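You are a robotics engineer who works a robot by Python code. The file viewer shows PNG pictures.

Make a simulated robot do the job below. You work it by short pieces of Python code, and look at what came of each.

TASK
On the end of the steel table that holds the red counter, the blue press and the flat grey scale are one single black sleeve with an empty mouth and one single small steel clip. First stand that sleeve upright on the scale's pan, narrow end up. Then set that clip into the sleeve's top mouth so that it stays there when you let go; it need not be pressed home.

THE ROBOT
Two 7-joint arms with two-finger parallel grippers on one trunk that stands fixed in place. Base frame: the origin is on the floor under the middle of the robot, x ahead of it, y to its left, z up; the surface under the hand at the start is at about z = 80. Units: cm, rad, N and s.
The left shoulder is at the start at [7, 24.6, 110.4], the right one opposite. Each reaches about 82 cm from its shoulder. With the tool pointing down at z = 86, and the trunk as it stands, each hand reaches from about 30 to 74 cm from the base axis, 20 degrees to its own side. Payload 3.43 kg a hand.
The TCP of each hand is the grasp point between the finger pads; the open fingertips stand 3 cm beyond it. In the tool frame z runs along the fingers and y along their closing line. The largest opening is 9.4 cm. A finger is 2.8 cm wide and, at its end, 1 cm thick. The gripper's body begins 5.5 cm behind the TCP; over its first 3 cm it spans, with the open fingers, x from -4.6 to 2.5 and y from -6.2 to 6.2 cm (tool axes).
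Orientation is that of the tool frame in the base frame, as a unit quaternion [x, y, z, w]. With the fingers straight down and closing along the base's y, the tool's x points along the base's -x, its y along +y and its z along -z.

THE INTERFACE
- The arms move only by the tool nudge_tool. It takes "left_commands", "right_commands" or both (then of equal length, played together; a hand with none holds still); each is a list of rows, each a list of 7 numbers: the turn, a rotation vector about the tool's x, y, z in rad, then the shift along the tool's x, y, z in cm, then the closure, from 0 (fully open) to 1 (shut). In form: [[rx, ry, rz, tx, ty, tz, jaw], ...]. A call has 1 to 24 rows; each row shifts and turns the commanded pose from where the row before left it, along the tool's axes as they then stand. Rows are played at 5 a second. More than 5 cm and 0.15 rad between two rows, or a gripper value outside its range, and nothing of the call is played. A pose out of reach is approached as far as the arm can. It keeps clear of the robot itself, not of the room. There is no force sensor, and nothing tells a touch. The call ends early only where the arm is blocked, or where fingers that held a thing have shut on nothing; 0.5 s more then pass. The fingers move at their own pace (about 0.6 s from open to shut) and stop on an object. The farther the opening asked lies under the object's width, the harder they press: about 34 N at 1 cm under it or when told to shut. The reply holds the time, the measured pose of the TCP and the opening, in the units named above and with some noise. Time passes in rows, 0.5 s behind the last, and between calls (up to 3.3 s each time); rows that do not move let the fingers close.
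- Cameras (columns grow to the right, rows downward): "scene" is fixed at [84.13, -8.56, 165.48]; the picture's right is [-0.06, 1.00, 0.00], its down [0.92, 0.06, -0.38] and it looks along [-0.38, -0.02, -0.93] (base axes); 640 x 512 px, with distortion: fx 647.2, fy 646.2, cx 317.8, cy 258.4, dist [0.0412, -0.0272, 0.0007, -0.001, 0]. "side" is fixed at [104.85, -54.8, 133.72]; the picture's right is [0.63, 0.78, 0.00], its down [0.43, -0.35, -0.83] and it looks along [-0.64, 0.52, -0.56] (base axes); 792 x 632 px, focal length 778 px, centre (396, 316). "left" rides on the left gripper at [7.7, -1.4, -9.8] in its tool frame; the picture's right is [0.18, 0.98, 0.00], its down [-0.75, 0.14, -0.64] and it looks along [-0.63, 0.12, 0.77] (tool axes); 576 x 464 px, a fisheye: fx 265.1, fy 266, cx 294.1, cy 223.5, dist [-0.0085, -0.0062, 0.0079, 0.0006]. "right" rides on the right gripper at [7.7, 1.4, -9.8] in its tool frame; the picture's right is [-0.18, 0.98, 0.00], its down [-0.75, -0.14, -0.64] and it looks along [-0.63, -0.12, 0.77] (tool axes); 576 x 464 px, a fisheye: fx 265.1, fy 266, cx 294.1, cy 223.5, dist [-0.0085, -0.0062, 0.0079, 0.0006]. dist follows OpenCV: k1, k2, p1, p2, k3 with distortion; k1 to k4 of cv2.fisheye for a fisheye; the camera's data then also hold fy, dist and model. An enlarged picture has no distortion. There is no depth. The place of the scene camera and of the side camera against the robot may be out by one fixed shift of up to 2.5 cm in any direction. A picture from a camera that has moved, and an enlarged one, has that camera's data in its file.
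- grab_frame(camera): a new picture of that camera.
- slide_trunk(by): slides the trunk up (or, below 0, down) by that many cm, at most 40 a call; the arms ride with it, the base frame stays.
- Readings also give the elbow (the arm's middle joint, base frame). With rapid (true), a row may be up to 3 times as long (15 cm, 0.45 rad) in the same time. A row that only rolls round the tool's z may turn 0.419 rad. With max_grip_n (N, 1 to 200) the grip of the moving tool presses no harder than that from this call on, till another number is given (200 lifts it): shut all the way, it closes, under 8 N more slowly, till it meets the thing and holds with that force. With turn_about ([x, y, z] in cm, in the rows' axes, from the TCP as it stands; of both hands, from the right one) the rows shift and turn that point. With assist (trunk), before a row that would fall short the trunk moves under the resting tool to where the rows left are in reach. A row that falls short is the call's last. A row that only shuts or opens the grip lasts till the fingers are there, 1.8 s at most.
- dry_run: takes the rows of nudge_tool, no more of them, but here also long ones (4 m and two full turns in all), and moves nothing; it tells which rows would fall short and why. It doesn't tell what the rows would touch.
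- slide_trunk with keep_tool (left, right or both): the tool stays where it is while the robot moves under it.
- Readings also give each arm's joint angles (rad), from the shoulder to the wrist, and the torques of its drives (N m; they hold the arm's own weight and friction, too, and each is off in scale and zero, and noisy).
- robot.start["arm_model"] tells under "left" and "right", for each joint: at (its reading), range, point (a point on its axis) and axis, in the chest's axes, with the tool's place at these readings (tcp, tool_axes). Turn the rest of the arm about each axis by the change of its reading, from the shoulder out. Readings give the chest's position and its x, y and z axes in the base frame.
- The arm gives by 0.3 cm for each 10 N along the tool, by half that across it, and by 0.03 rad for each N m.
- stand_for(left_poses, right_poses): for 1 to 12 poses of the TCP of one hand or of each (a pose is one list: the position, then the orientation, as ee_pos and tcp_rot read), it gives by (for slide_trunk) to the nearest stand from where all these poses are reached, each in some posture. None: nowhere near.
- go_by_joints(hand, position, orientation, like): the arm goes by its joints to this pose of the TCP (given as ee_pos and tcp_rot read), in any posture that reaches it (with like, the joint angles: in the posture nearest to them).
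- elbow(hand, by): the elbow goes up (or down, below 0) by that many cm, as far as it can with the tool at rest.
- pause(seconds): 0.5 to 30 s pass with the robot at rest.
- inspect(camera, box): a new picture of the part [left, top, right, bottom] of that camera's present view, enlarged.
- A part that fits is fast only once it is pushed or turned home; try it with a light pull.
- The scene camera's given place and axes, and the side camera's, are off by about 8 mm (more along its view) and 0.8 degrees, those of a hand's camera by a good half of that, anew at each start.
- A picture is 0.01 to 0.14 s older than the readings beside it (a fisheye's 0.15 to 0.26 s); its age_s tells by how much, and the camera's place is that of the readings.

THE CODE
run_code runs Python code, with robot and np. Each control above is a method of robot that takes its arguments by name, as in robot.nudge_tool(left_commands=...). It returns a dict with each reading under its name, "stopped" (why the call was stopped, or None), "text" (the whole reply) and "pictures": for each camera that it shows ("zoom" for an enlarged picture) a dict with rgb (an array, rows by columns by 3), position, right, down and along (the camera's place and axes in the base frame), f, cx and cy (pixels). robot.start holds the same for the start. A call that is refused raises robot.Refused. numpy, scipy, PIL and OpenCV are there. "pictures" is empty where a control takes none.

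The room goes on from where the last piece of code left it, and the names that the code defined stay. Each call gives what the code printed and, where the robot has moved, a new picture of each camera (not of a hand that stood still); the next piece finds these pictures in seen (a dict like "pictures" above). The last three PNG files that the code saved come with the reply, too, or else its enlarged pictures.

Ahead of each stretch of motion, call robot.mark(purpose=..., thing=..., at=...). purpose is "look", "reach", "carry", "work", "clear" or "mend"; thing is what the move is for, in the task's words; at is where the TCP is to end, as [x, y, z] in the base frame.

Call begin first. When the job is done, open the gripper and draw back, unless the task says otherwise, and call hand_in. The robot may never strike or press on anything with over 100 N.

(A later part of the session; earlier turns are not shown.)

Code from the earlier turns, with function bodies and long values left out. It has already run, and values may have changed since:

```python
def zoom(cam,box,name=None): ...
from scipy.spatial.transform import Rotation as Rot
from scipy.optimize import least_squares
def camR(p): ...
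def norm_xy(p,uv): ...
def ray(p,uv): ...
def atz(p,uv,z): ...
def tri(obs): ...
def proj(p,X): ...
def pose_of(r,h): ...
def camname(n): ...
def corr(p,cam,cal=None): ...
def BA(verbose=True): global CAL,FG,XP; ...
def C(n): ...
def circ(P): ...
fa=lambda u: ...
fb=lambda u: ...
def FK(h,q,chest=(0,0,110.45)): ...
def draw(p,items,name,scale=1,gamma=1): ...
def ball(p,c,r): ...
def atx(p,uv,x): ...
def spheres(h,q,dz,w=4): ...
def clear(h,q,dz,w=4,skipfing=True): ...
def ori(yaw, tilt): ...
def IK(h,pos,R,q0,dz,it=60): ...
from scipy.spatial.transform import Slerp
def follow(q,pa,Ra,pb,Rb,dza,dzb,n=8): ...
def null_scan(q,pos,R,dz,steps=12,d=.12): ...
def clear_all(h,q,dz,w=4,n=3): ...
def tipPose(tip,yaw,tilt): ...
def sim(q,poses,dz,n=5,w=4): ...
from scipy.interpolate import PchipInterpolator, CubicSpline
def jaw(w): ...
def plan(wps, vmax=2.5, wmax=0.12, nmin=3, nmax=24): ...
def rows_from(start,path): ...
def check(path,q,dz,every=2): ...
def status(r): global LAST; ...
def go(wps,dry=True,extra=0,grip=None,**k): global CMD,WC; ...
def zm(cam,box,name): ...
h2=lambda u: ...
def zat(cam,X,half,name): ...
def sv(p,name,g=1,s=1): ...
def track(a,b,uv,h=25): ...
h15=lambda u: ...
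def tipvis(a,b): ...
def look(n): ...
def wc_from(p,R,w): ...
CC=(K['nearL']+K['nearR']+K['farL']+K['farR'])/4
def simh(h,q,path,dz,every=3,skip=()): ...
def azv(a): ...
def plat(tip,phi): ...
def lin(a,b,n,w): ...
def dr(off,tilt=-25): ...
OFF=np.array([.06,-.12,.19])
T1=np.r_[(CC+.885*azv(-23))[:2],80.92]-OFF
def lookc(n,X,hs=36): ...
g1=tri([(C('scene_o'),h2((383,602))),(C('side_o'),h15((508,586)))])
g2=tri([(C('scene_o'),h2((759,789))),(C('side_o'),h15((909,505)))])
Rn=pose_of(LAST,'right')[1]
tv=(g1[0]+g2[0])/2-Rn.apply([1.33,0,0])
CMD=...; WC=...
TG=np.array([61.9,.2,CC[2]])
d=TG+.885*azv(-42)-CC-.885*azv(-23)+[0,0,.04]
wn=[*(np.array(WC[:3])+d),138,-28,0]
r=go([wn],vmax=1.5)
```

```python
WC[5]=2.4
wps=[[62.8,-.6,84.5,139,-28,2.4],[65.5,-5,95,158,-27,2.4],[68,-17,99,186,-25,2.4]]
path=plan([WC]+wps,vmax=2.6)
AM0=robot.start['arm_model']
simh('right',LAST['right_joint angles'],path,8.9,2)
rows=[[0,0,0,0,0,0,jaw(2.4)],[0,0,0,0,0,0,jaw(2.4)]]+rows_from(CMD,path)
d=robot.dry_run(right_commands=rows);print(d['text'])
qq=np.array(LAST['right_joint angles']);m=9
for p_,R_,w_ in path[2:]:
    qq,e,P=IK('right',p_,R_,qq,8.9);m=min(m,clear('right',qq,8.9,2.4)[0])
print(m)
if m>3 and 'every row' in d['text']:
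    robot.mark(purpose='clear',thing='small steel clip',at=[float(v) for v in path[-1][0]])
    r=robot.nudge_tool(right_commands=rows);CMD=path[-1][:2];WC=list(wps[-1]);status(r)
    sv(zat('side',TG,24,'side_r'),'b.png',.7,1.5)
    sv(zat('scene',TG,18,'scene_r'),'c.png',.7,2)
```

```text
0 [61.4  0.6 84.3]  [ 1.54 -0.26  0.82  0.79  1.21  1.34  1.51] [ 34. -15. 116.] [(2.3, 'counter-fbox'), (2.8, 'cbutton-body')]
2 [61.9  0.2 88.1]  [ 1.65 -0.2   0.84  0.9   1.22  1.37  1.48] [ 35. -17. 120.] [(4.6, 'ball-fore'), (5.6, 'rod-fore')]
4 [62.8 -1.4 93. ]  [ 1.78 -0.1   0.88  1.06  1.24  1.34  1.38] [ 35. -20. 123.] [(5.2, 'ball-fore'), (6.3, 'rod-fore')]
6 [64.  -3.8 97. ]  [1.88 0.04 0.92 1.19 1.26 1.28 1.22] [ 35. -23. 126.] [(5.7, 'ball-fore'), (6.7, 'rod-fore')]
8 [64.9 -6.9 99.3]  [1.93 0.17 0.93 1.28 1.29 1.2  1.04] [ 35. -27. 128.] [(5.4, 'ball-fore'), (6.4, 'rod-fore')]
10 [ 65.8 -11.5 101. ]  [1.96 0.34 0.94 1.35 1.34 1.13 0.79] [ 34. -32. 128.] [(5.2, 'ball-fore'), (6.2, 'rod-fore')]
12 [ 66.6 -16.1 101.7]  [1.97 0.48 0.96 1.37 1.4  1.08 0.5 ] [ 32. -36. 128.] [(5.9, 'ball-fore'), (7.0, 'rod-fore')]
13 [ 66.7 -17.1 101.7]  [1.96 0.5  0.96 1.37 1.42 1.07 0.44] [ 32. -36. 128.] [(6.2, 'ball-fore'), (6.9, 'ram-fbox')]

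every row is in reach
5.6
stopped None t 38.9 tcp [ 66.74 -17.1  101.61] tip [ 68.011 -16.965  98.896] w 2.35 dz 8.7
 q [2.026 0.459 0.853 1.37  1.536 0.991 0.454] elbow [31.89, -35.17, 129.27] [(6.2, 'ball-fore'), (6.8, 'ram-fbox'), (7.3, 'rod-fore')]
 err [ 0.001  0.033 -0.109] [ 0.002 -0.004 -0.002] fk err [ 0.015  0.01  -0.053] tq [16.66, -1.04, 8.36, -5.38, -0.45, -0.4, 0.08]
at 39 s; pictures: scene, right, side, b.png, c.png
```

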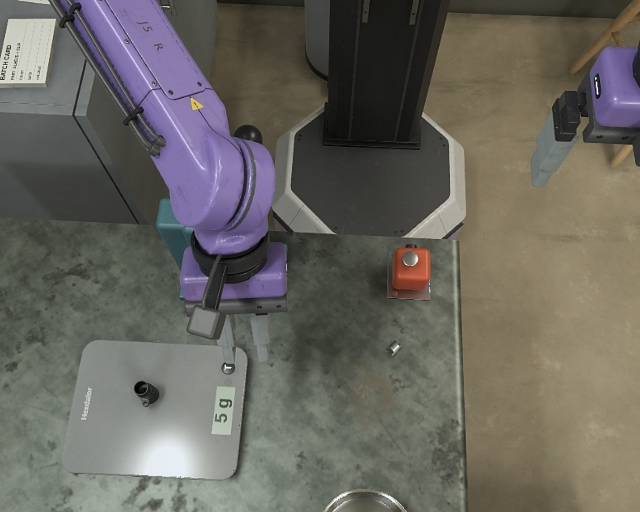

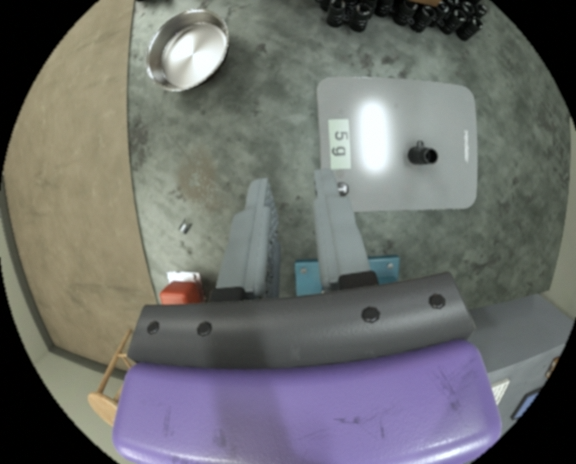

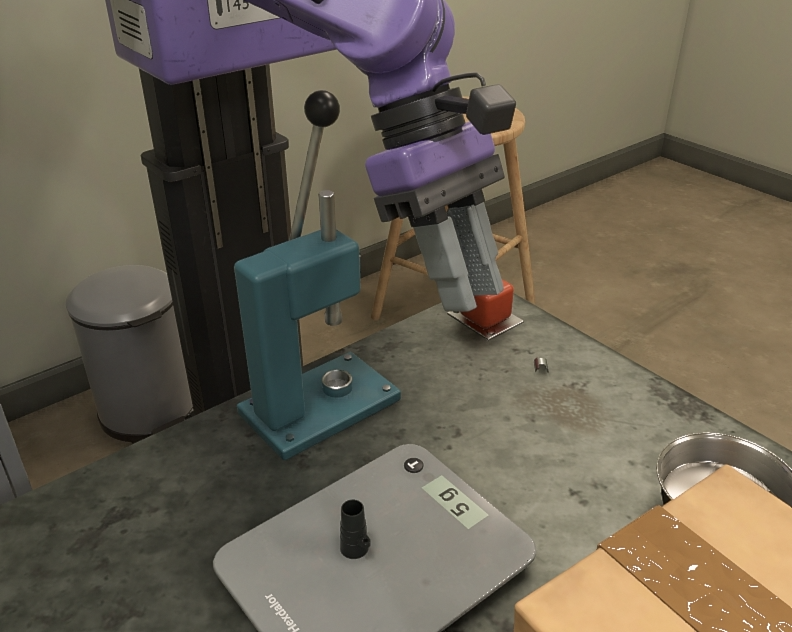

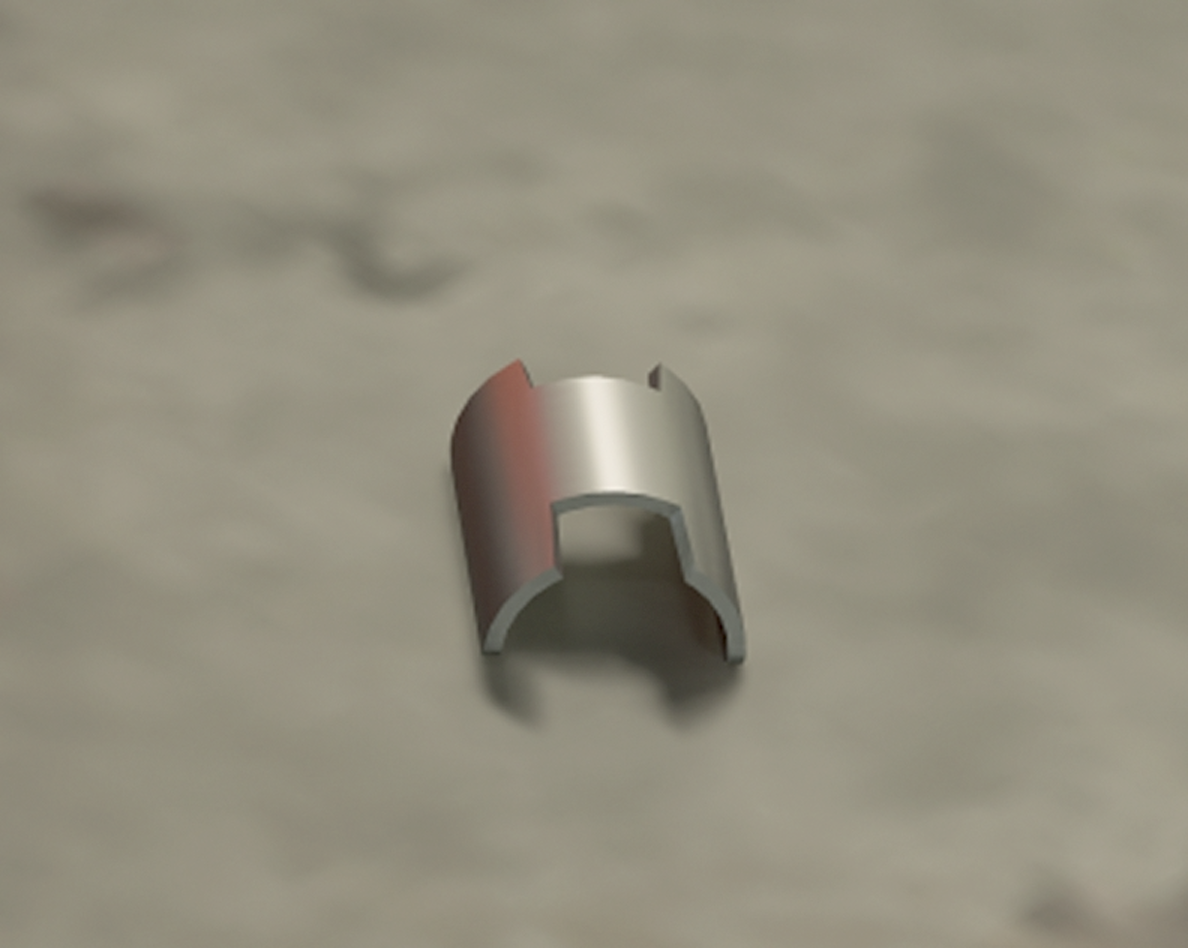

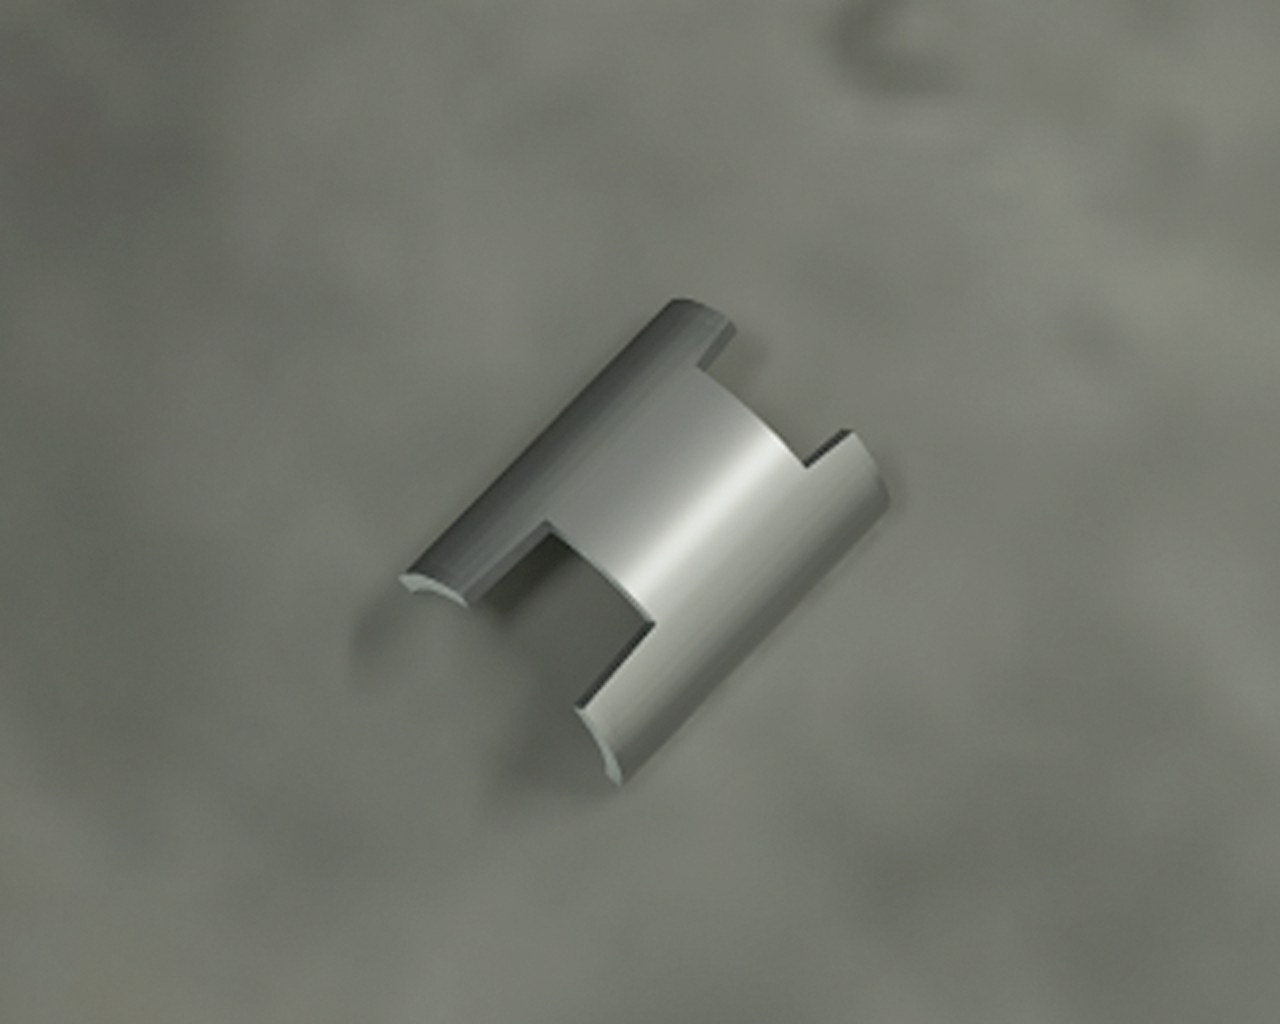

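```python
a,b=C('scene_r'),C('side_r');K={}
for n,u,v in [('farL',(465,599),(555,567)),('farR',(584,709),(693,571)),('nearL',(736,326),(520,359)),('nearR',(852,430),(661,363))]:
    K[n]=tri([(a,h2(u)),(b,h15(v))])[0];print(n,tri([(a,h2(u)),(b,h15(v))]))
ax=(K['nearL']+K['nearR']-K['farL']-K['farR'])/2;CC=(K['nearL']+K['nearR']+K['farL']+K['farR'])/4;AZ=np.degrees(np.arctan2(ax[1],ax[0]))
print('len',np.linalg.norm(ax),'az',AZ,'centre',CC)
dz=2.7;YL=AZ-90
TL=np.r_[(CC+.5*azv(YL))[:2],CC[2]-.70+.13]
ql=np.array(LAST['left_joint angles']);pl,Rl=pose_of(LAST,'left');WL=[*(pl-[0,0,9]),0,0,9.4]
q1=simh('left',ql,plan([WL,[*(TL+[-.3,.8,9]),YL-3,0,4],[*(TL-OFF),YL,0,3.4]],vmax=2.8),dz)
PHI=278;HT=np.array([66.5,0.5,93.]);PP=plat(HT,PHI)
up=tipPose(TL+[.3,0,5],YL,0)
q2=simh('left',q1,lin(tipPose(TL,YL,0),up,2,2)+lin(up,PP,12,2),dz,2)
gc=HT+[0,0,-4.7+1.88-.85]-.29*azv(PHI)+.5*azv(PHI-90)
RG=ori(PHI-90,-25);gt=gc-RG.apply([.5,0,0])
qr=simh('right',IK('right',*CMD,LAST['right_joint angles'],dz)[0],plan([WC,[65.5,-7,95,PHI-90,-25,2.4],[*(gt+[0,0,2.5]+1.8*azv(PHI-90)),PHI-90,-25,2],[*gt,PHI-90,-25,2]]),dz,1)
```

```text
farL (array([62.407, -0.596, 80.811]), [0.02, 0.02])
farR (array([62.905, -0.027, 80.805]), [0.02, 0.02])
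nearL (array([61.003,  0.662, 80.815]), [0.03, 0.03])
nearR (array([61.507,  1.228, 80.825]), [0.0, 0.0])
len 1.8821758936774204 az 138.11744866683625 centre [61.955  0.317 80.814]
0 [ 55.9  13.3 113.7]  [ 2.58  0.07  0.43  1.27  0.21 -1.65  0.93] [ 25.  25. 136.] [(24.3, 'ball-fing'), (24.6, 'cbutton-fing')]
3 [ 58.4   8.6 108.4]  [ 2.44 -0.09  0.38  1.15  0.27 -1.56  1.19] [ 28.  21. 133.] [(19.9, 'cbutton-fing'), (20.0, 'ball-cam')]
6 [ 60.5   4.6 102.1]  [ 2.26 -0.22  0.32  1.    0.31 -1.48  1.43] [ 30.  17. 129.] [(13.5, 'ball-cam'), (14.1, 'cbutton-fing')]
9 [61.7  2.1 95.4]  [ 2.06 -0.26  0.37  0.86  0.19 -1.42  1.63] [ 33.  16. 124.] [(8.5, 'counter-fing'), (8.7, 'cbutton-fing')]
12 [62.1  1.1 88.2]  [ 1.86 -0.26  0.43  0.75  0.01 -1.35  1.73] [ 34.  16. 118.] [(5.2, 'counter-fing'), (6.8, 'cbutton-fing')]
15 [62.2  0.8 83.1]  [ 1.7  -0.26  0.49  0.63 -0.13 -1.33  1.76] [ 35.  16. 114.] [(4.7, 'counter-body'), (5.3, 'cbutton-body')]

0 [62.4  0.7 85.7]  [ 1.76 -0.25  0.51  0.66 -0.11 -1.37  1.78] [ 35.  16. 116.] [(6.0, 'counter-fing'), (6.8, 'counter-body')]
2 [62.9  0.9 88.6]  [ 1.89 -0.14  0.55  0.87 -0.14 -1.18  1.66] [ 35.  19. 120.] [(6.7, 'counter-fing'), (8.2, 'cbutton-fing')]
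4 [63.5  1.4 89.4]  [ 1.94  0.05  0.65  1.1  -0.21 -0.85  1.37] [ 35.  24. 121.] [(7.7, 'counter-fing'), (8.7, 'counter-body')]
6 [64.   1.8 90.2]  [ 1.86  0.27  0.81  1.21 -0.25 -0.66  1.04] [ 35.  30. 119.] [(8.7, 'counter-body'), (8.7, 'counter-fing')]
8 [64.6  2.3 91. ]  [ 1.67  0.45  1.08  1.22 -0.21 -0.62  0.68] [ 34.  35. 114.] [(8.9, 'counter-body'), (9.6, 'counter-fing')]
10 [65.2  2.8 91.8]  [ 1.41  0.52  1.4   1.14 -0.08 -0.75  0.34] [ 33.  36. 108.] [(8.6, 'table-body'), (9.3, 'counter-body')]
12 [65.8  3.2 92.6]  [ 1.22  0.45  1.65  0.94  0.1  -1.03  0.1 ] [ 33.  35. 104.] [(7.3, 'table-body'), (10.0, 'counter-body')]
13 [66.1  3.5 93. ]  [ 1.16  0.37  1.75  0.78  0.2  -1.22  0.04] [ 33.  32. 102.] [(6.7, 'table-body'), (10.0, 'counter-cam')]

0 [ 66.6 -16.5 101.5]  [2.12 0.45 0.88 1.36 1.59 1.11 0.36] [ 31. -35. 126.] [(5.5, 'ball-fore'), (6.5, 'rod-fore')]
1 [ 66.2 -15.1 101. ]  [2.11 0.43 0.89 1.37 1.58 1.1  0.39] [ 31. -35. 126.] [(4.8, 'ball-fore'), (5.8, 'rod-fore')]
2 [ 65.7 -13.1 100.2]  [2.1  0.4  0.89 1.38 1.57 1.09 0.44] [ 32. -34. 126.] [(3.8, 'ball-fore'), (4.9, 'rod-fore')]
3 [ 65.2 -11.1  99.3]  [2.09 0.36 0.9  1.38 1.56 1.07 0.49] [ 32. -33. 125.] [(3.1, 'ball-fore'), (4.2, 'rod-fore')]
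4 [64.7 -9.  98.5]  [2.08 0.32 0.9  1.38 1.55 1.06 0.54] [ 33. -31. 125.] [(2.6, 'ball-fore'), (3.7, 'rod-fore')]
5 [64.2 -7.  97.7]  [2.06 0.27 0.91 1.38 1.54 1.05 0.59] [ 33. -30. 125.] [(2.4, 'ball-fore'), (3.5, 'rod-fore')]
6 [63.6 -4.6 96.8]  [2.05 0.22 0.91 1.37 1.53 1.05 0.64] [ 33. -29. 125.] [(2.6, 'ball-fore'), (3.7, 'rod-fore')]
7 [63.  -2.1 96. ]  [2.03 0.16 0.92 1.34 1.52 1.05 0.69] [ 34. -27. 124.] [(3.1, 'ball-fore'), (4.1, 'rod-fore')]
8 [62.6 -0.3 95.1]  [2.01 0.11 0.92 1.32 1.51 1.05 0.73] [ 34. -25. 124.] [(3.3, 'ball-fore'), (4.4, 'rod-fore')]
9 [62.7  0.3 93.8]  [1.98 0.08 0.92 1.3  1.5  1.03 0.74] [ 34. -25. 123.] [(2.9, 'ball-fore'), (3.9, 'rod-fore')]
10 [63.7  0.5 92.5]  [1.93 0.06 0.91 1.23 1.5  1.02 0.72] [ 35. -24. 122.] [(1.9, 'ball-fore'), (3.0, 'rod-fore')]
11 [64.3  0.5 91.8]  [1.91 0.05 0.91 1.19 1.51 1.01 0.7 ] [ 35. -24. 121.] [(1.4, 'ball-fore'), (2.4, 'rod-fore')]
at 39 s; pictures: none, as the robot has not moved
```

```python
def statusL(r):
    global LAST
    LAST=r;p,R=pose_of(r,'left');q=np.array(r['left_joint angles']);dz=r['chest position'][2]-110.45
    print('L stopped',r['stopped'],'t',r['t'],'tip',p+R.apply([0,0,3]),'w',r['left_grip_width'],'dz',round(dz,2),'q',q,clear_all('left',q,dz,r['left_grip_width']))
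    print(' err',p-CML[0],(R*CML[1].inv()).as_rotvec(),'tq',r['left_joint torques'])
robot.mark(purpose='mend',thing='small steel clip',at=[float(v) for v in tipPose(TL,YL,0)[0]])
r=robot.slide_trunk(by=-6,keep_tool='right');status(r)
pl2,Rl2=pose_of(r,'left');CML=((pl2+pl-[0,0,6])/2,Rl2);statusL(r)
WL=[*(CML[0]-[0,0,3]),0,0,9.4]
wl=[[*(TL+[-.3,.8,9]),YL-3,0,4],[*(TL-OFF+[0,0,.7]),YL,0,3.4]]
path=plan([WL]+wl,vmax=2.6);rows=rows_from(CML,path)
d=robot.dry_run(left_commands=rows);print(d['text'])
if 'every row' in d['text'] and r['stopped'] is None:
    r=robot.nudge_tool(left_commands=rows);CML=path[-1][:2];WL=wl[-1];statusL(r)
    sv(zm('left',[235,147,345,257],'left_s'),'a.png',.7,1.5)
    sv(zat('side',CC+[0,0,.5],36,'side_s'),'b.png',.7,1.5)
    sv(zat('right',CC+[0,0,.5],36,'right_s'),'c.png',.7,2)
```

```text
stopped None t 40.4 tcp [ 66.86 -16.98 101.58] tip [ 68.137 -16.845  98.869] w 2.35 dz 2.92
 q [2.128 0.456 0.866 1.353 1.602 1.096 0.358] elbow [30.47, -35.39, 125.99] [(5.9, 'ball-fore'), (6.9, 'ram-fbox'), (6.9, 'rod-fore')]
 err [ 0.121  0.153 -0.139] [ 0.003 -0.006 -0.004] fk err [-0.074 -0.045  0.158] tq [16.98, -2.01, 8.85, -6.15, -0.4, -0.26, -0.04]
L stopped None t 40.4 tip [ 55.586  13.88  111.36 ] w 9.41 dz 2.92 q [ 2.597  0.091  0.435  1.29   0.202 -1.658  0.892] [(24.8, 'ball-fing'), (25.4, 'cbutton-fing'), (25.8, 'rod-fing')]
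 err [ 0.005 -0.015  0.045] [0. 0. 0.] tq [12.49, 4.02, 1.85, -10.52, -0.19, 0.06, -0.14]
every row is in reach
L stopped None t 44.4 tip [62.013  0.968 80.55 ] w 3.5 dz 2.87 q [ 1.761 -0.326  0.272  0.679  0.119 -1.281  1.674] [(0.5, 'table-fing'), (5.0, 'counter-body'), (5.1, 'counter-fing')]
 err [-0.219  0.151 -0.204] [ 0.003 -0.001 -0.004] tq [16.77, 4.73, 0.65, -9.57, -0.25, 0.05, -0.15]
at 44 s; pictures: scene, left, side, a.png, b.png, c.png
```

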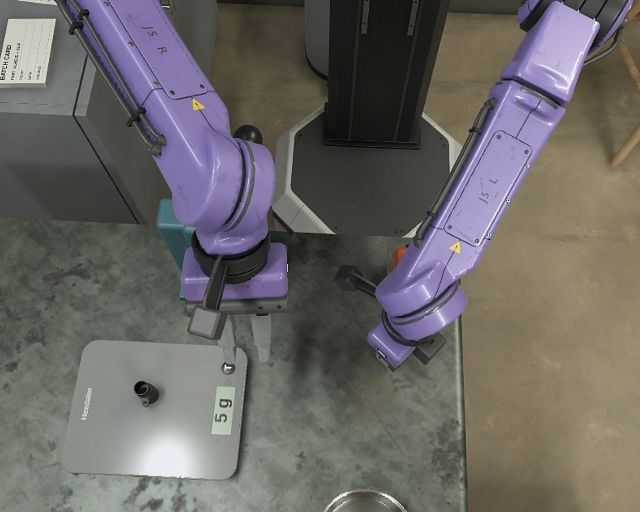

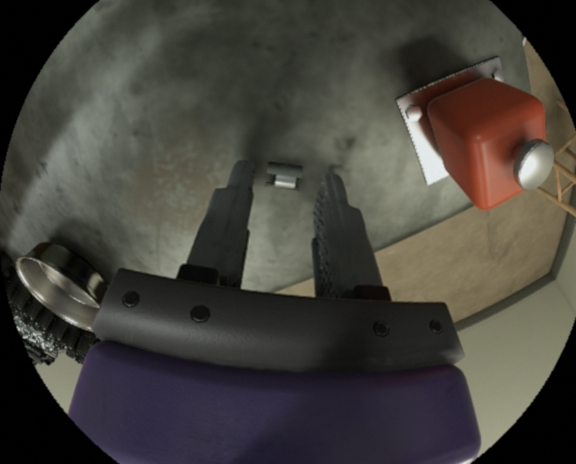

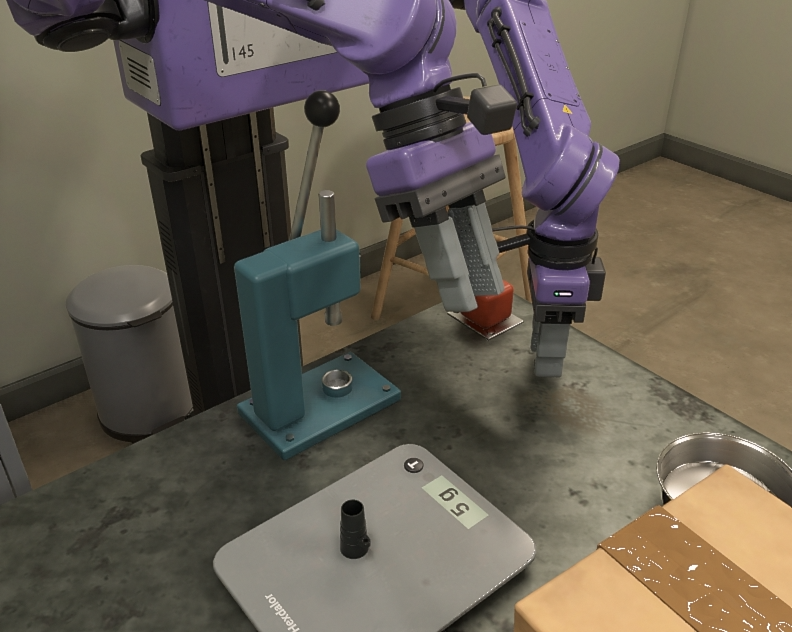

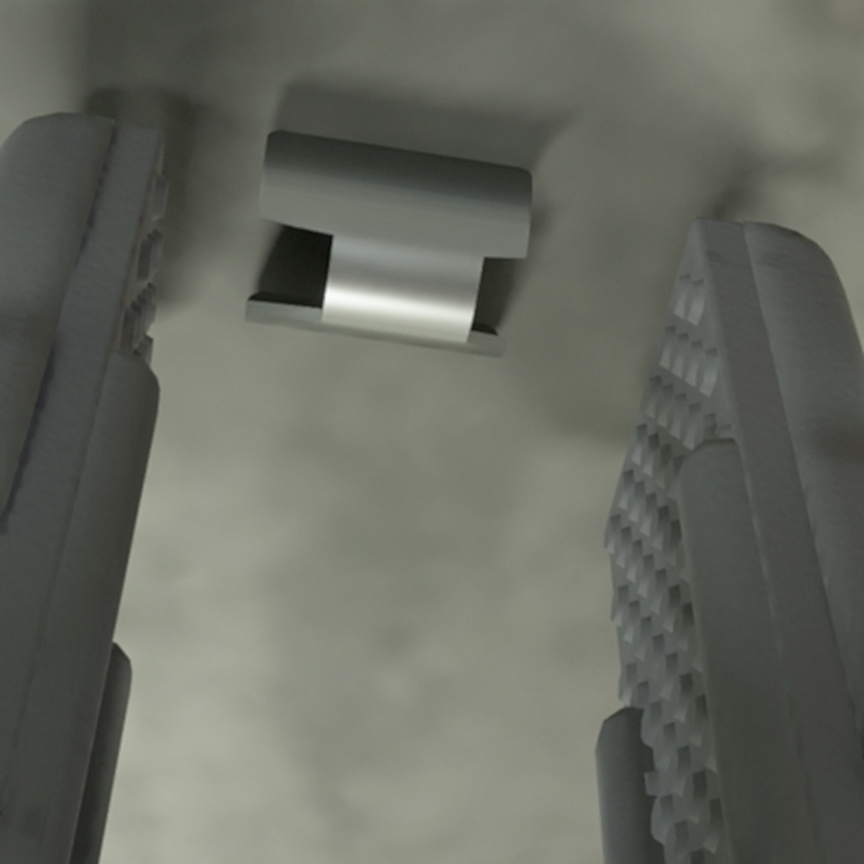

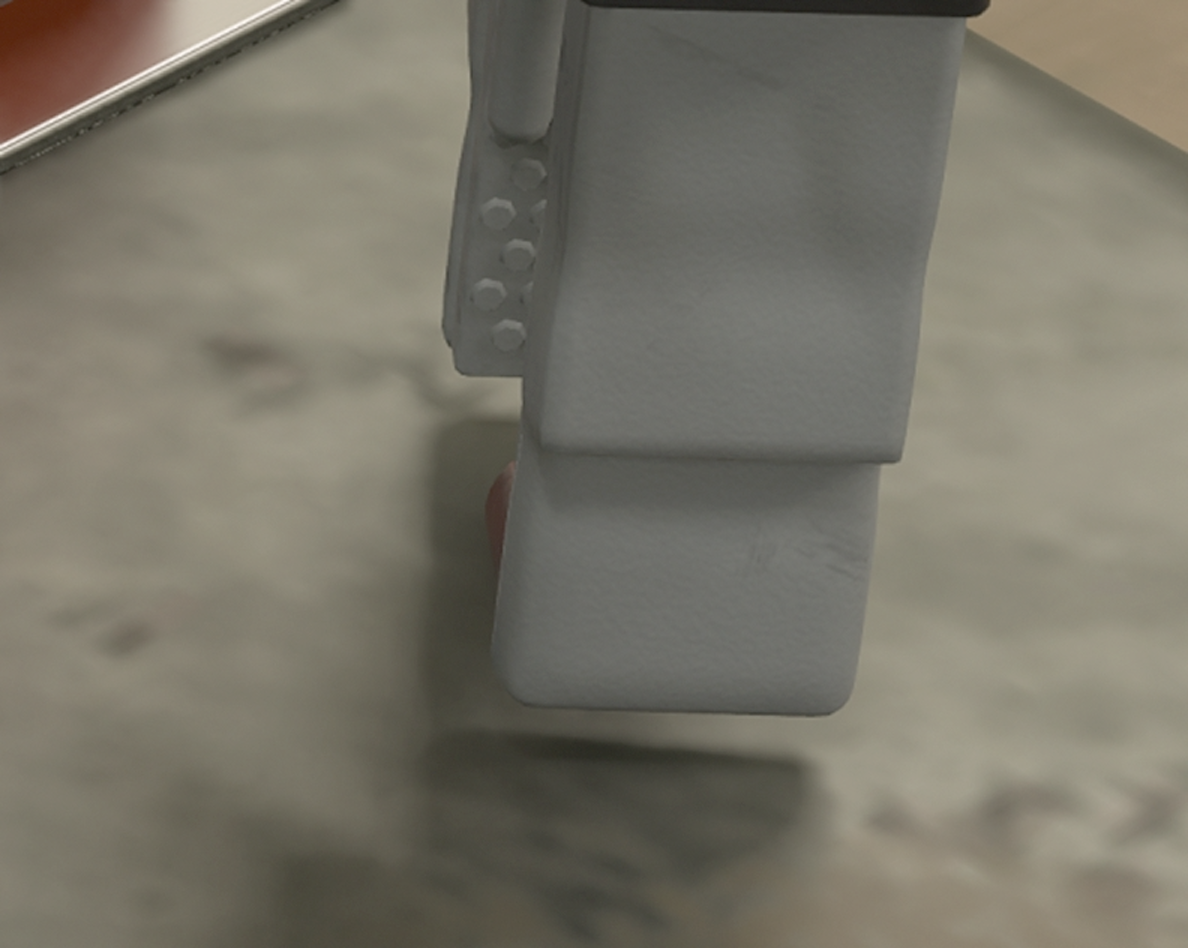

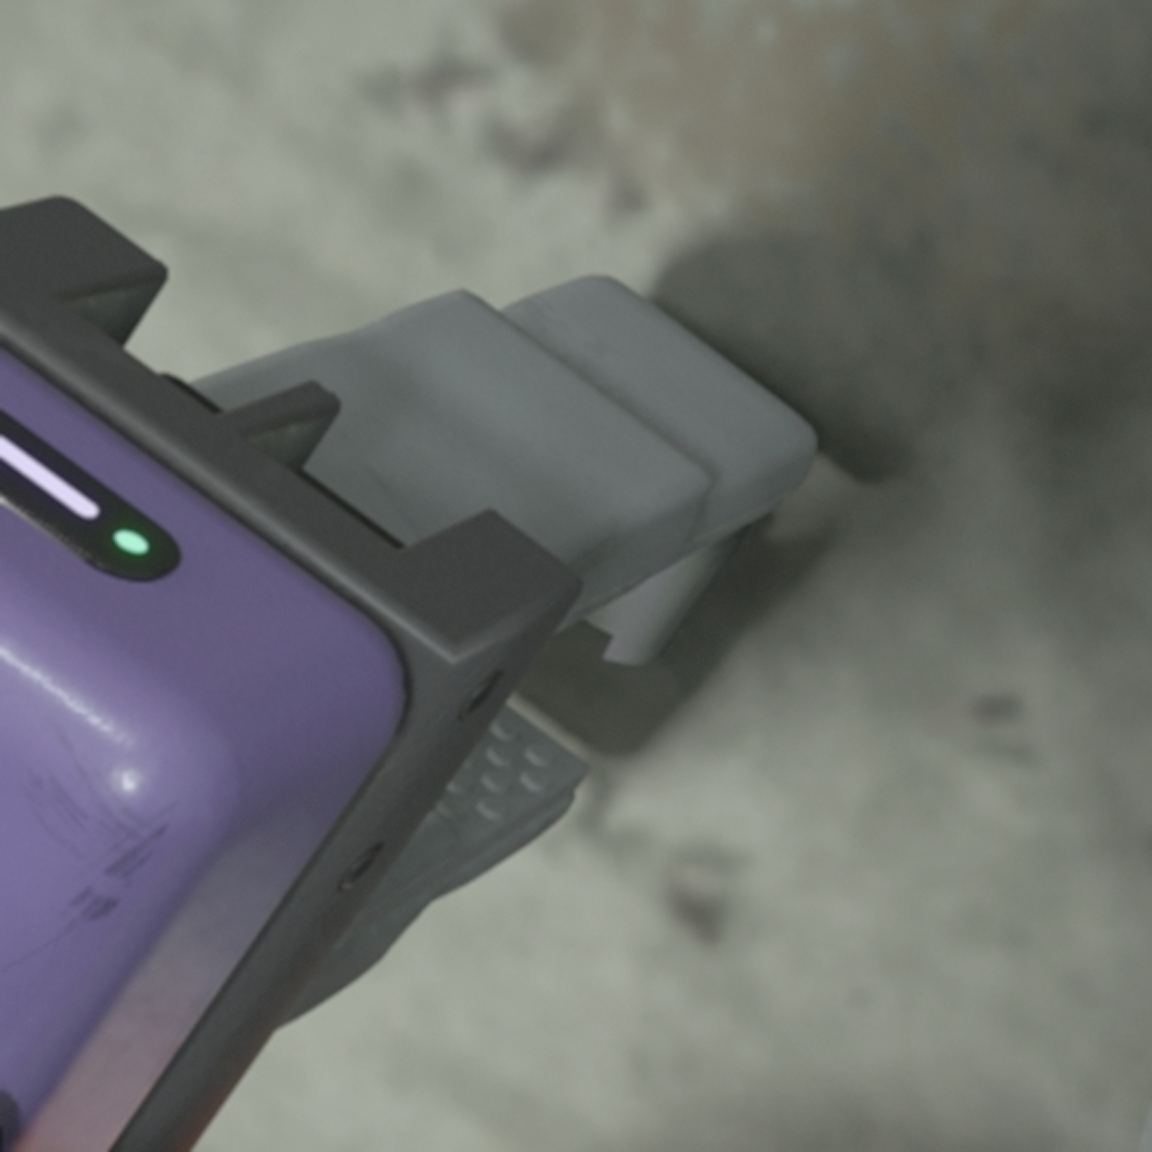

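```python
pL,RL=pose_of(LAST,'left');wl_=LAST['left_grip_width']/2+.095
cl_=C('left_s');cs_=C('side_s')
def f(x):
    t=x[:3];q=dict(cl_);q['position']=cl_['position']+t;res=[]
    res+=list((proj(cs_,pL+t+RL.apply([1.33,wl_,3]))[0]-h15((454,374)))/1.)
    for l,u in [((1.33,-wl_,3),(163,131)),((1.33,wl_,3),(696,218)),((-1.33,wl_,3),(609,534))]: res+=list(proj(q,pL+t+RL.apply(l))[0]+x[3:5]-h15(u))
    for n,u in dict(nearL=(527,258),farL=(259,218),nearR=(502,356),farR=(246,320)).items(): res+=list(proj(q,K[n])[0]+x[3:5]-h15(u))
    return np.array(res)
s=least_squares(f,np.zeros(5));print(s.x,s.fun.round(1))
tvL=pL+s.x[:3]+RL.apply([0,0,3]);print('tip vision',tvL,'to go',TL-tvL,'clip in tool',RL.inv().apply(CC-tvL))
```

```text
[  0.07   -0.212   0.259 -17.666   4.807] [ 3.6 -1.7  1.8  2.9 -0.3  2.6 -1.5 -8.6 -1.9  4.2 -0.2  3.3  1.  -0.9  1.1 -3.5]
tip vision [62.083  0.756 80.809] to go [ 0.206 -0.067 -0.565] clip in tool [ 0.412 -0.199 -0.006]
at 44 s; pictures: none, as the robot has not moved
```

```python
wn=[*(np.array(WL[:3])+[.19,-.08,-.53]),YL,0,3.4];path=plan([WL,wn],nmin=2,nmax=2)
rows=rows_from(CML,path)+[[0,0,0,0,0,0,1],[0,0,0,0,0,0,1]]
r=robot.nudge_tool(left_commands=rows,max_grip_n=4);CML=path[-1][:2];WL=wn;WL[5]=0;statusL(r)
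sv(zm('left',[235,127,345,237],'left_t'),'a.png',.7,1.5)
sv(zat('side',CC+[0,0,.5],36,'side_t'),'b.png',.7,1.5)
```

```text
L stopped None t 47.6 tip [62.283  0.828 80.15 ] w 1.87 dz 2.87 q [ 1.731 -0.33   0.269  0.637  0.12  -1.299  1.677] [(0.1, 'table-fing'), (4.8, 'counter-body'), (5.4, 'cbutton-body')]
 err [-0.139  0.091 -0.074] [ 0.003 -0.001 -0.004] tq [16.11, 4.66, 0.75, -10.25, -0.14, -0.03, -0.11]
at 48 s; pictures: scene, left, side, a.png, b.png
```

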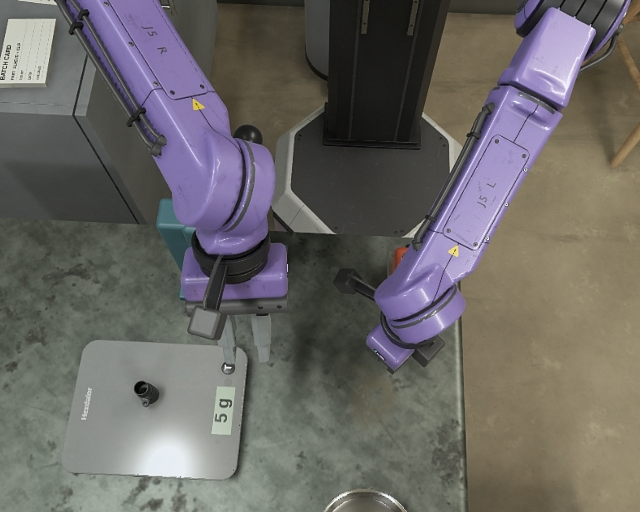

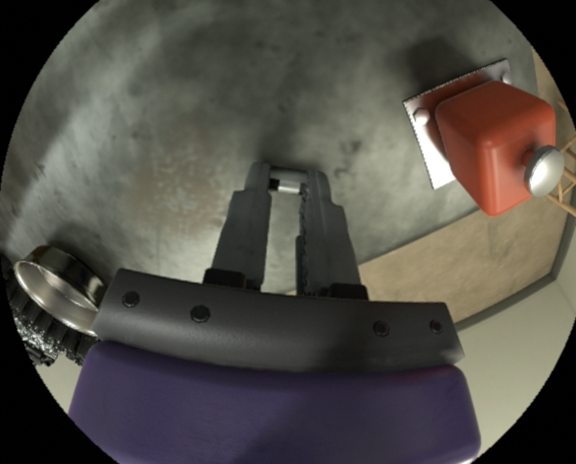

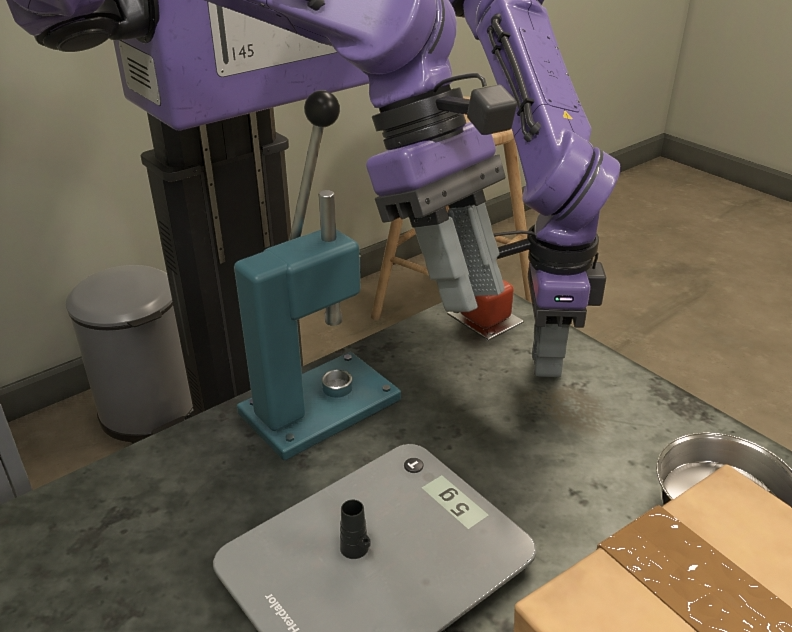

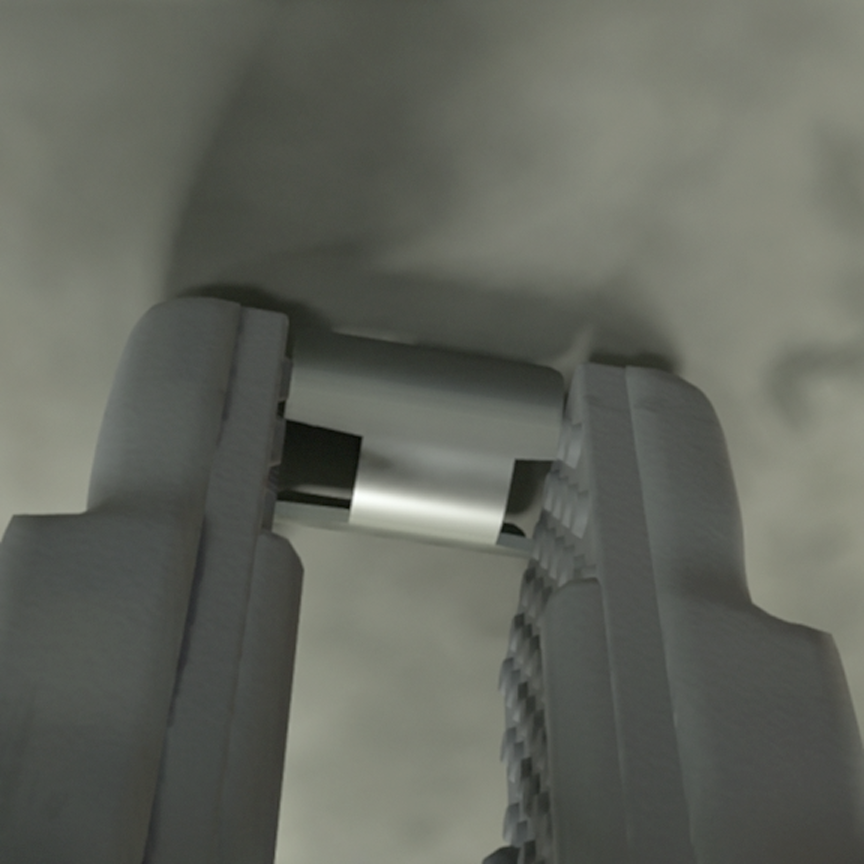

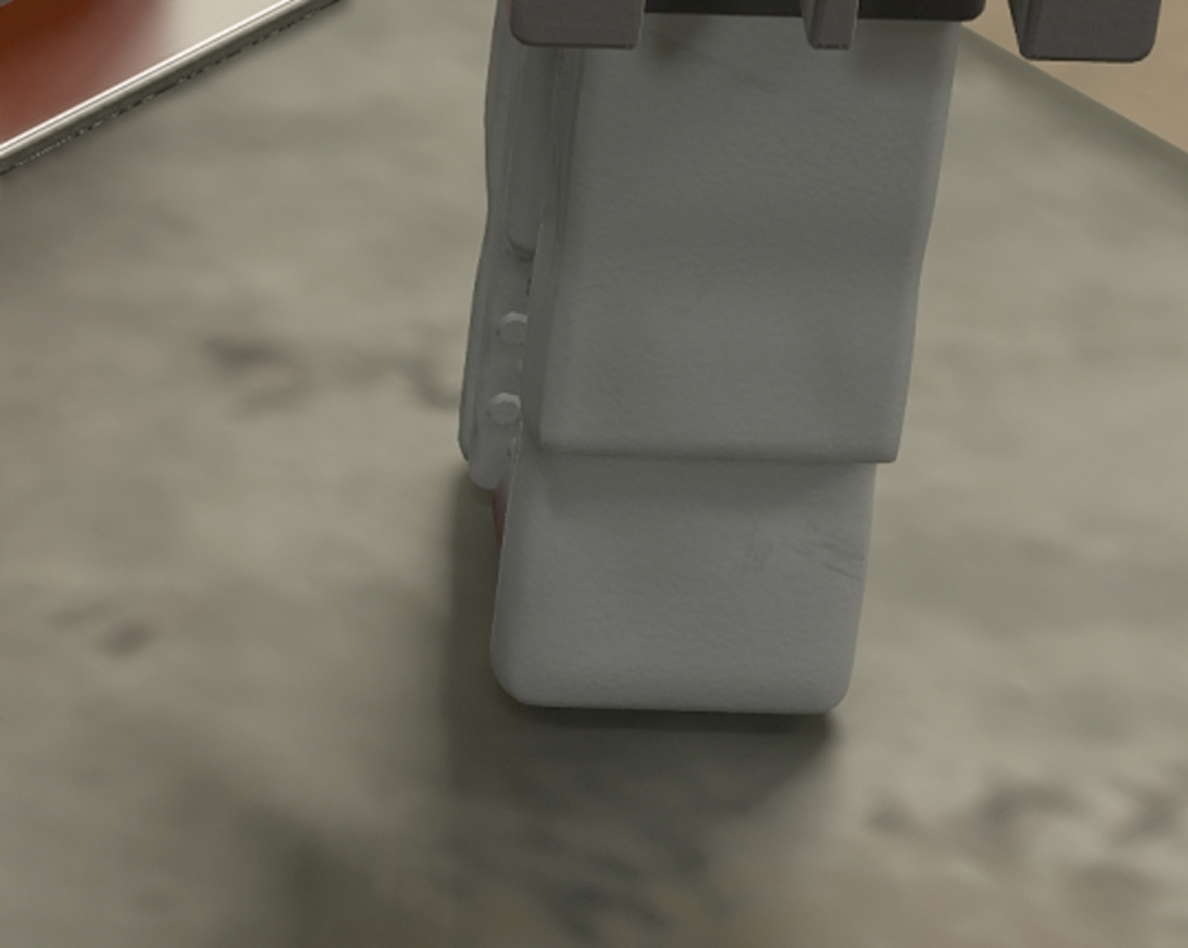

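```python
pL,RL=pose_of(LAST,'left');wl_=LAST['left_grip_width']/2+.095
cl_=C('left_t');cs_=C('side_t')
def f(x):
    t=x[:3];q=dict(cl_);q['position']=cl_['position']+t;res=[]
    res+=list((proj(cs_,pL+t+RL.apply([1.33,wl_,3]))[0]-h15((469,487)))/2.)
    for l,u in [((1.33,-wl_,3),(288,314)),((1.33,wl_,3),(580,364))]: res+=list(proj(q,pL+t+RL.apply(l))[0]+x[3:5]-h15(u))
    for n,u in dict(nearL=(556,462),farL=(283,418),nearR=(529,560),farR=(272,522)).items(): res+=list(proj(q,K[n]+x[5]*azv(AZ))[0]+x[3:5]-h15(u))
    res.append(x[5]/.03)
    return np.array(res)
s=least_squares(f,np.zeros(6));print(s.x,s.fun.round(1))
tvL=pL+s.x[:3]+RL.apply([0,0,3]);print('tip vision',tvL,'leg corners in tool',RL.inv().apply(CC-tvL))
dz=2.9
for PHI,HT in((278,[66.5,.5,94]),(272,[65,1,94]),(275,[66,1.5,94])):
    HT=np.array(HT,float);PP=plat(HT,PHI);up=tipPose(np.array(WL[:3])+[.3,0,5],YL,0)
    simh('left',LAST['left_joint angles'],lin(CML,up,2,2)+lin(up,PP,12,2),dz,20)
    gc=HT+[0,0,-4.7+1.88-.85]-.25*azv(PHI)+.5*azv(PHI-90);RG=ori(PHI-90,-25);gt=gc-RG.apply([.5,0,0])
    P_=tipPose(gt,PHI-90,-25);qq=IK('right',*P_,[1.91,.05,.91,1.19,1.51,1.01,.7],dz)[0]
    for x in sorted(null_scan(qq,*P_,dz,7,.25),key=lambda x:x[2])[:8]: print(x.round(2),clear_all('right',x,dz,2,2))
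```

```text
[-0.072 -0.151  0.105  1.581  5.111  0.035] [-0.9  1.8  0.   1.   0.3 -0.1 -1.9  2.3 -0.1  3.7  1.9 -2.7 -0.2 -4.3  1.2]
tip vision [62.211  0.677 80.255] leg corners in tool [ 0.437 -0.051 -0.56 ]
0 [62.6  0.7 85.7]  [ 1.74 -0.26  0.49  0.64 -0.09 -1.37  1.77] [ 35.  16. 116.] [(6.2, 'counter-fing'), (6.9, 'counter-body')]
13 [66.1  3.5 94. ]  [ 1.18  0.39  1.73  0.81  0.22 -1.21  0.04] [ 33.  33. 103.] [(7.7, 'table-body'), (10.7, 'counter-body')]

[ 2.16 -0.26  0.41  1.2   2.39  0.69  0.5 ] [(6.9, 'ball-fore'), (7.9, 'rod-fore')]
[ 2.14 -0.21  0.47  1.2   2.26  0.72  0.55] [(6.4, 'ball-fore'), (7.4, 'rod-fore')]
[ 2.1  -0.14  0.57  1.2   2.07  0.78  0.62] [(5.5, 'ball-fore'), (6.5, 'rod-fore')]
[ 2.05 -0.07  0.68  1.2   1.88  0.85  0.66] [(4.4, 'ball-fore'), (5.5, 'rod-fore')]
[ 1.99 -0.01  0.79  1.2   1.69  0.93  0.69] [(3.3, 'ball-fore'), (4.3, 'rod-fore')]
[1.92 0.05 0.91 1.2  1.52 1.02 0.69] [(2.0, 'ball-fore'), (3.0, 'rod-fore')]
[1.85 0.1  1.04 1.2  1.35 1.12 0.68] [(0.7, 'ball-fore'), (1.7, 'rod-fore')]
[1.77 0.14 1.17 1.2  1.19 1.22 0.65] [(-0.7, 'ball-fore'), (0.4, 'rod-fore')]
0 [62.6  0.7 85.7]  [ 1.74 -0.26  0.49  0.64 -0.09 -1.37  1.77] [ 35.  16. 116.] [(6.2, 'counter-fing'), (6.9, 'counter-body')]
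13 [64.9  4.  94. ]  [ 1.21  0.36  1.67  0.73  0.31 -1.39  0.1 ] [ 33.  32. 104.] [(7.8, 'table-body'), (10.8, 'counter-body')]

[ 2.18 -0.26  0.47  1.24  2.23  0.74  0.73] [(7.9, 'ball-fore'), (9.0, 'rod-fore')]
[ 2.14 -0.18  0.56  1.24  2.04  0.8   0.79] [(7.0, 'ball-fore'), (8.1, 'rod-fore')]
[ 2.09 -0.11  0.67  1.24  1.85  0.88  0.83] [(5.9, 'ball-fore'), (7.0, 'rod-fore')]
[ 2.03 -0.04  0.78  1.24  1.66  0.96  0.85] [(4.7, 'ball-fore'), (5.8, 'rod-fore')]
[1.96 0.02 0.9  1.24 1.49 1.06 0.86] [(3.4, 'ball-fore'), (4.4, 'rod-fore')]
[1.88 0.07 1.02 1.24 1.32 1.16 0.84] [(2.0, 'ball-fore'), (3.1, 'rod-fore')]
[1.8  0.12 1.15 1.24 1.16 1.26 0.8 ] [(0.5, 'ball-fore'), (1.6, 'rod-fore')]
[1.71 0.15 1.28 1.24 1.   1.36 0.76] [(-0.9, 'ball-fore'), (0.2, 'rod-fore')]
0 [62.6  0.7 85.7]  [ 1.74 -0.26  0.49  0.64 -0.09 -1.37  1.77] [ 35.  16. 116.] [(6.2, 'counter-fing'), (6.9, 'counter-body')]
13 [65.7  4.5 94. ]  [ 1.2   0.38  1.69  0.74  0.28 -1.33  0.07] [ 33.  33. 103.] [(7.9, 'table-body'), (11.4, 'counter-body')]

[ 2.15 -0.25  0.47  1.19  2.25  0.75  0.63] [(7.6, 'ball-fore'), (8.6, 'rod-fore')]
[ 2.11 -0.18  0.57  1.19  2.06  0.81  0.69] [(6.6, 'ball-fore'), (7.7, 'rod-fore')]
[ 2.06 -0.11  0.67  1.19  1.87  0.88  0.74] [(5.5, 'ball-fore'), (6.6, 'rod-fore')]
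[ 2.   -0.05  0.79  1.19  1.68  0.96  0.76] [(4.3, 'ball-fore'), (5.3, 'rod-fore')]
[1.93 0.01 0.91 1.18 1.51 1.05 0.76] [(3.0, 'ball-fore'), (4.0, 'rod-fore')]
[1.85 0.06 1.04 1.19 1.34 1.14 0.75] [(1.5, 'ball-fore'), (2.6, 'rod-fore')]
[1.77 0.1  1.17 1.18 1.18 1.24 0.72] [(0.1, 'ball-fore'), (1.2, 'rod-fore')]
[1.69 0.13 1.3  1.18 1.02 1.34 0.67] [(-1.2, 'ball-fore'), (-0.2, 'rod-fore')]
at 48 s; pictures: none, as the robot has not moved
```

```python
PHI=273;HT=np.array([65.3,.7,94.]);PP=plat(HT,PHI)
CML=(CML[0]+[-.15,.1,-.1],pose_of(LAST,'left')[1])
n=20;v=np.minimum(1,np.minimum(np.arange(1,n+1),np.arange(n,0,-1))/3.);u=np.cumsum(v)/v.sum()
t0=CML[0]+CML[1].apply([0,0,3]);fp=PchipInterpolator([0,.2,1],[t0,t0+[.3,0,4],HT]);fr=PchipInterpolator([0,.1,.25,1],[0,.01,.15,1])
sl=Slerp([0,1],Rot.concatenate([CML[1],PP[1]]))
path=[(fp(s)-sl(np.clip(fr(s),0,1)).apply([0,0,3]),sl(np.clip(fr(s),0,1)),0) for s in u]
simh('left',LAST['left_joint angles'],path,dz,3)
rows=rows_from(CML,path);print(np.linalg.norm(np.array(rows)[:,:3],axis=1).max())
d=robot.dry_run(left_commands=rows);print(d['text'])
if 'every row' in d['text']:
    robot.mark(purpose='mend',thing='small steel clip',at=[float(v) for v in PP[0]])
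    r=robot.nudge_tool(left_commands=rows);CML=path[-1][:2];statusL(r)
    sv(zm('left',[235,127,345,237],'left_u'),'a.png',.7,1.5)
    sv(zat('right',HT,45,'right_u'),'b.png',.7,1.5)
    sv(zat('side',HT,45,'side_u'),'c.png',.7,1)
```

```text
0 [62.3  0.8 83.5]  [ 1.7  -0.26  0.49  0.63 -0.13 -1.34  1.76] [ 35.  16. 114.] [(5.1, 'counter-body'), (5.6, 'cbutton-body')]
3 [62.4  1.1 86.5]  [ 1.84 -0.17  0.53  0.83 -0.14 -1.2   1.68] [ 35.  18. 118.] [(6.2, 'counter-fing'), (7.1, 'counter-body')]
6 [62.5  1.9 89. ]  [ 1.95  0.06  0.64  1.14 -0.22 -0.85  1.37] [ 35.  25. 122.] [(6.7, 'counter-fing'), (8.1, 'cbutton-fing')]
9 [62.7  2.5 91.1]  [ 1.89  0.31  0.82  1.27 -0.25 -0.69  1.04] [ 34.  31. 120.] [(7.8, 'counter-fing'), (9.0, 'cbutton-fing')]
12 [63.3  3.1 92.6]  [ 1.68  0.5   1.1   1.27 -0.18 -0.7   0.66] [ 34.  36. 115.] [(9.1, 'counter-fing'), (9.9, 'counter-body')]
15 [64.1  3.6 93.6]  [ 1.4   0.54  1.44  1.13  0.01 -0.9   0.29] [ 33.  37. 108.] [(10.0, 'table-body'), (10.3, 'counter-body')]
18 [65.   3.7 94. ]  [ 1.21  0.4   1.67  0.8   0.24 -1.29  0.1 ] [ 33.  33. 104.] [(8.0, 'table-body'), (10.6, 'counter-body')]
19 [65.1  3.7 94. ]  [ 1.2   0.36  1.7   0.73  0.27 -1.36  0.09] [ 33.  32. 103.] [(7.7, 'table-body'), (10.7, 'counter-body')]

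0.11998937294566565
every row is in reach
L stopped None t 52.2 tip [65.375  0.715 94.   ] w 1.87 dz 2.87 q [ 1.274  0.37   1.499  0.752  0.471 -1.346  0.023] [(7.8, 'table-body'), (10.7, 'counter-body'), (11.5, 'counter-cam')]
 err [0.067 0.014 0.   ] [-0.     0.001  0.003] tq [16.32, 2.0, 5.44, -0.15, 1.13, -0.09, -0.12]
at 52 s; pictures: scene, left, side, a.png, b.png, c.png
```

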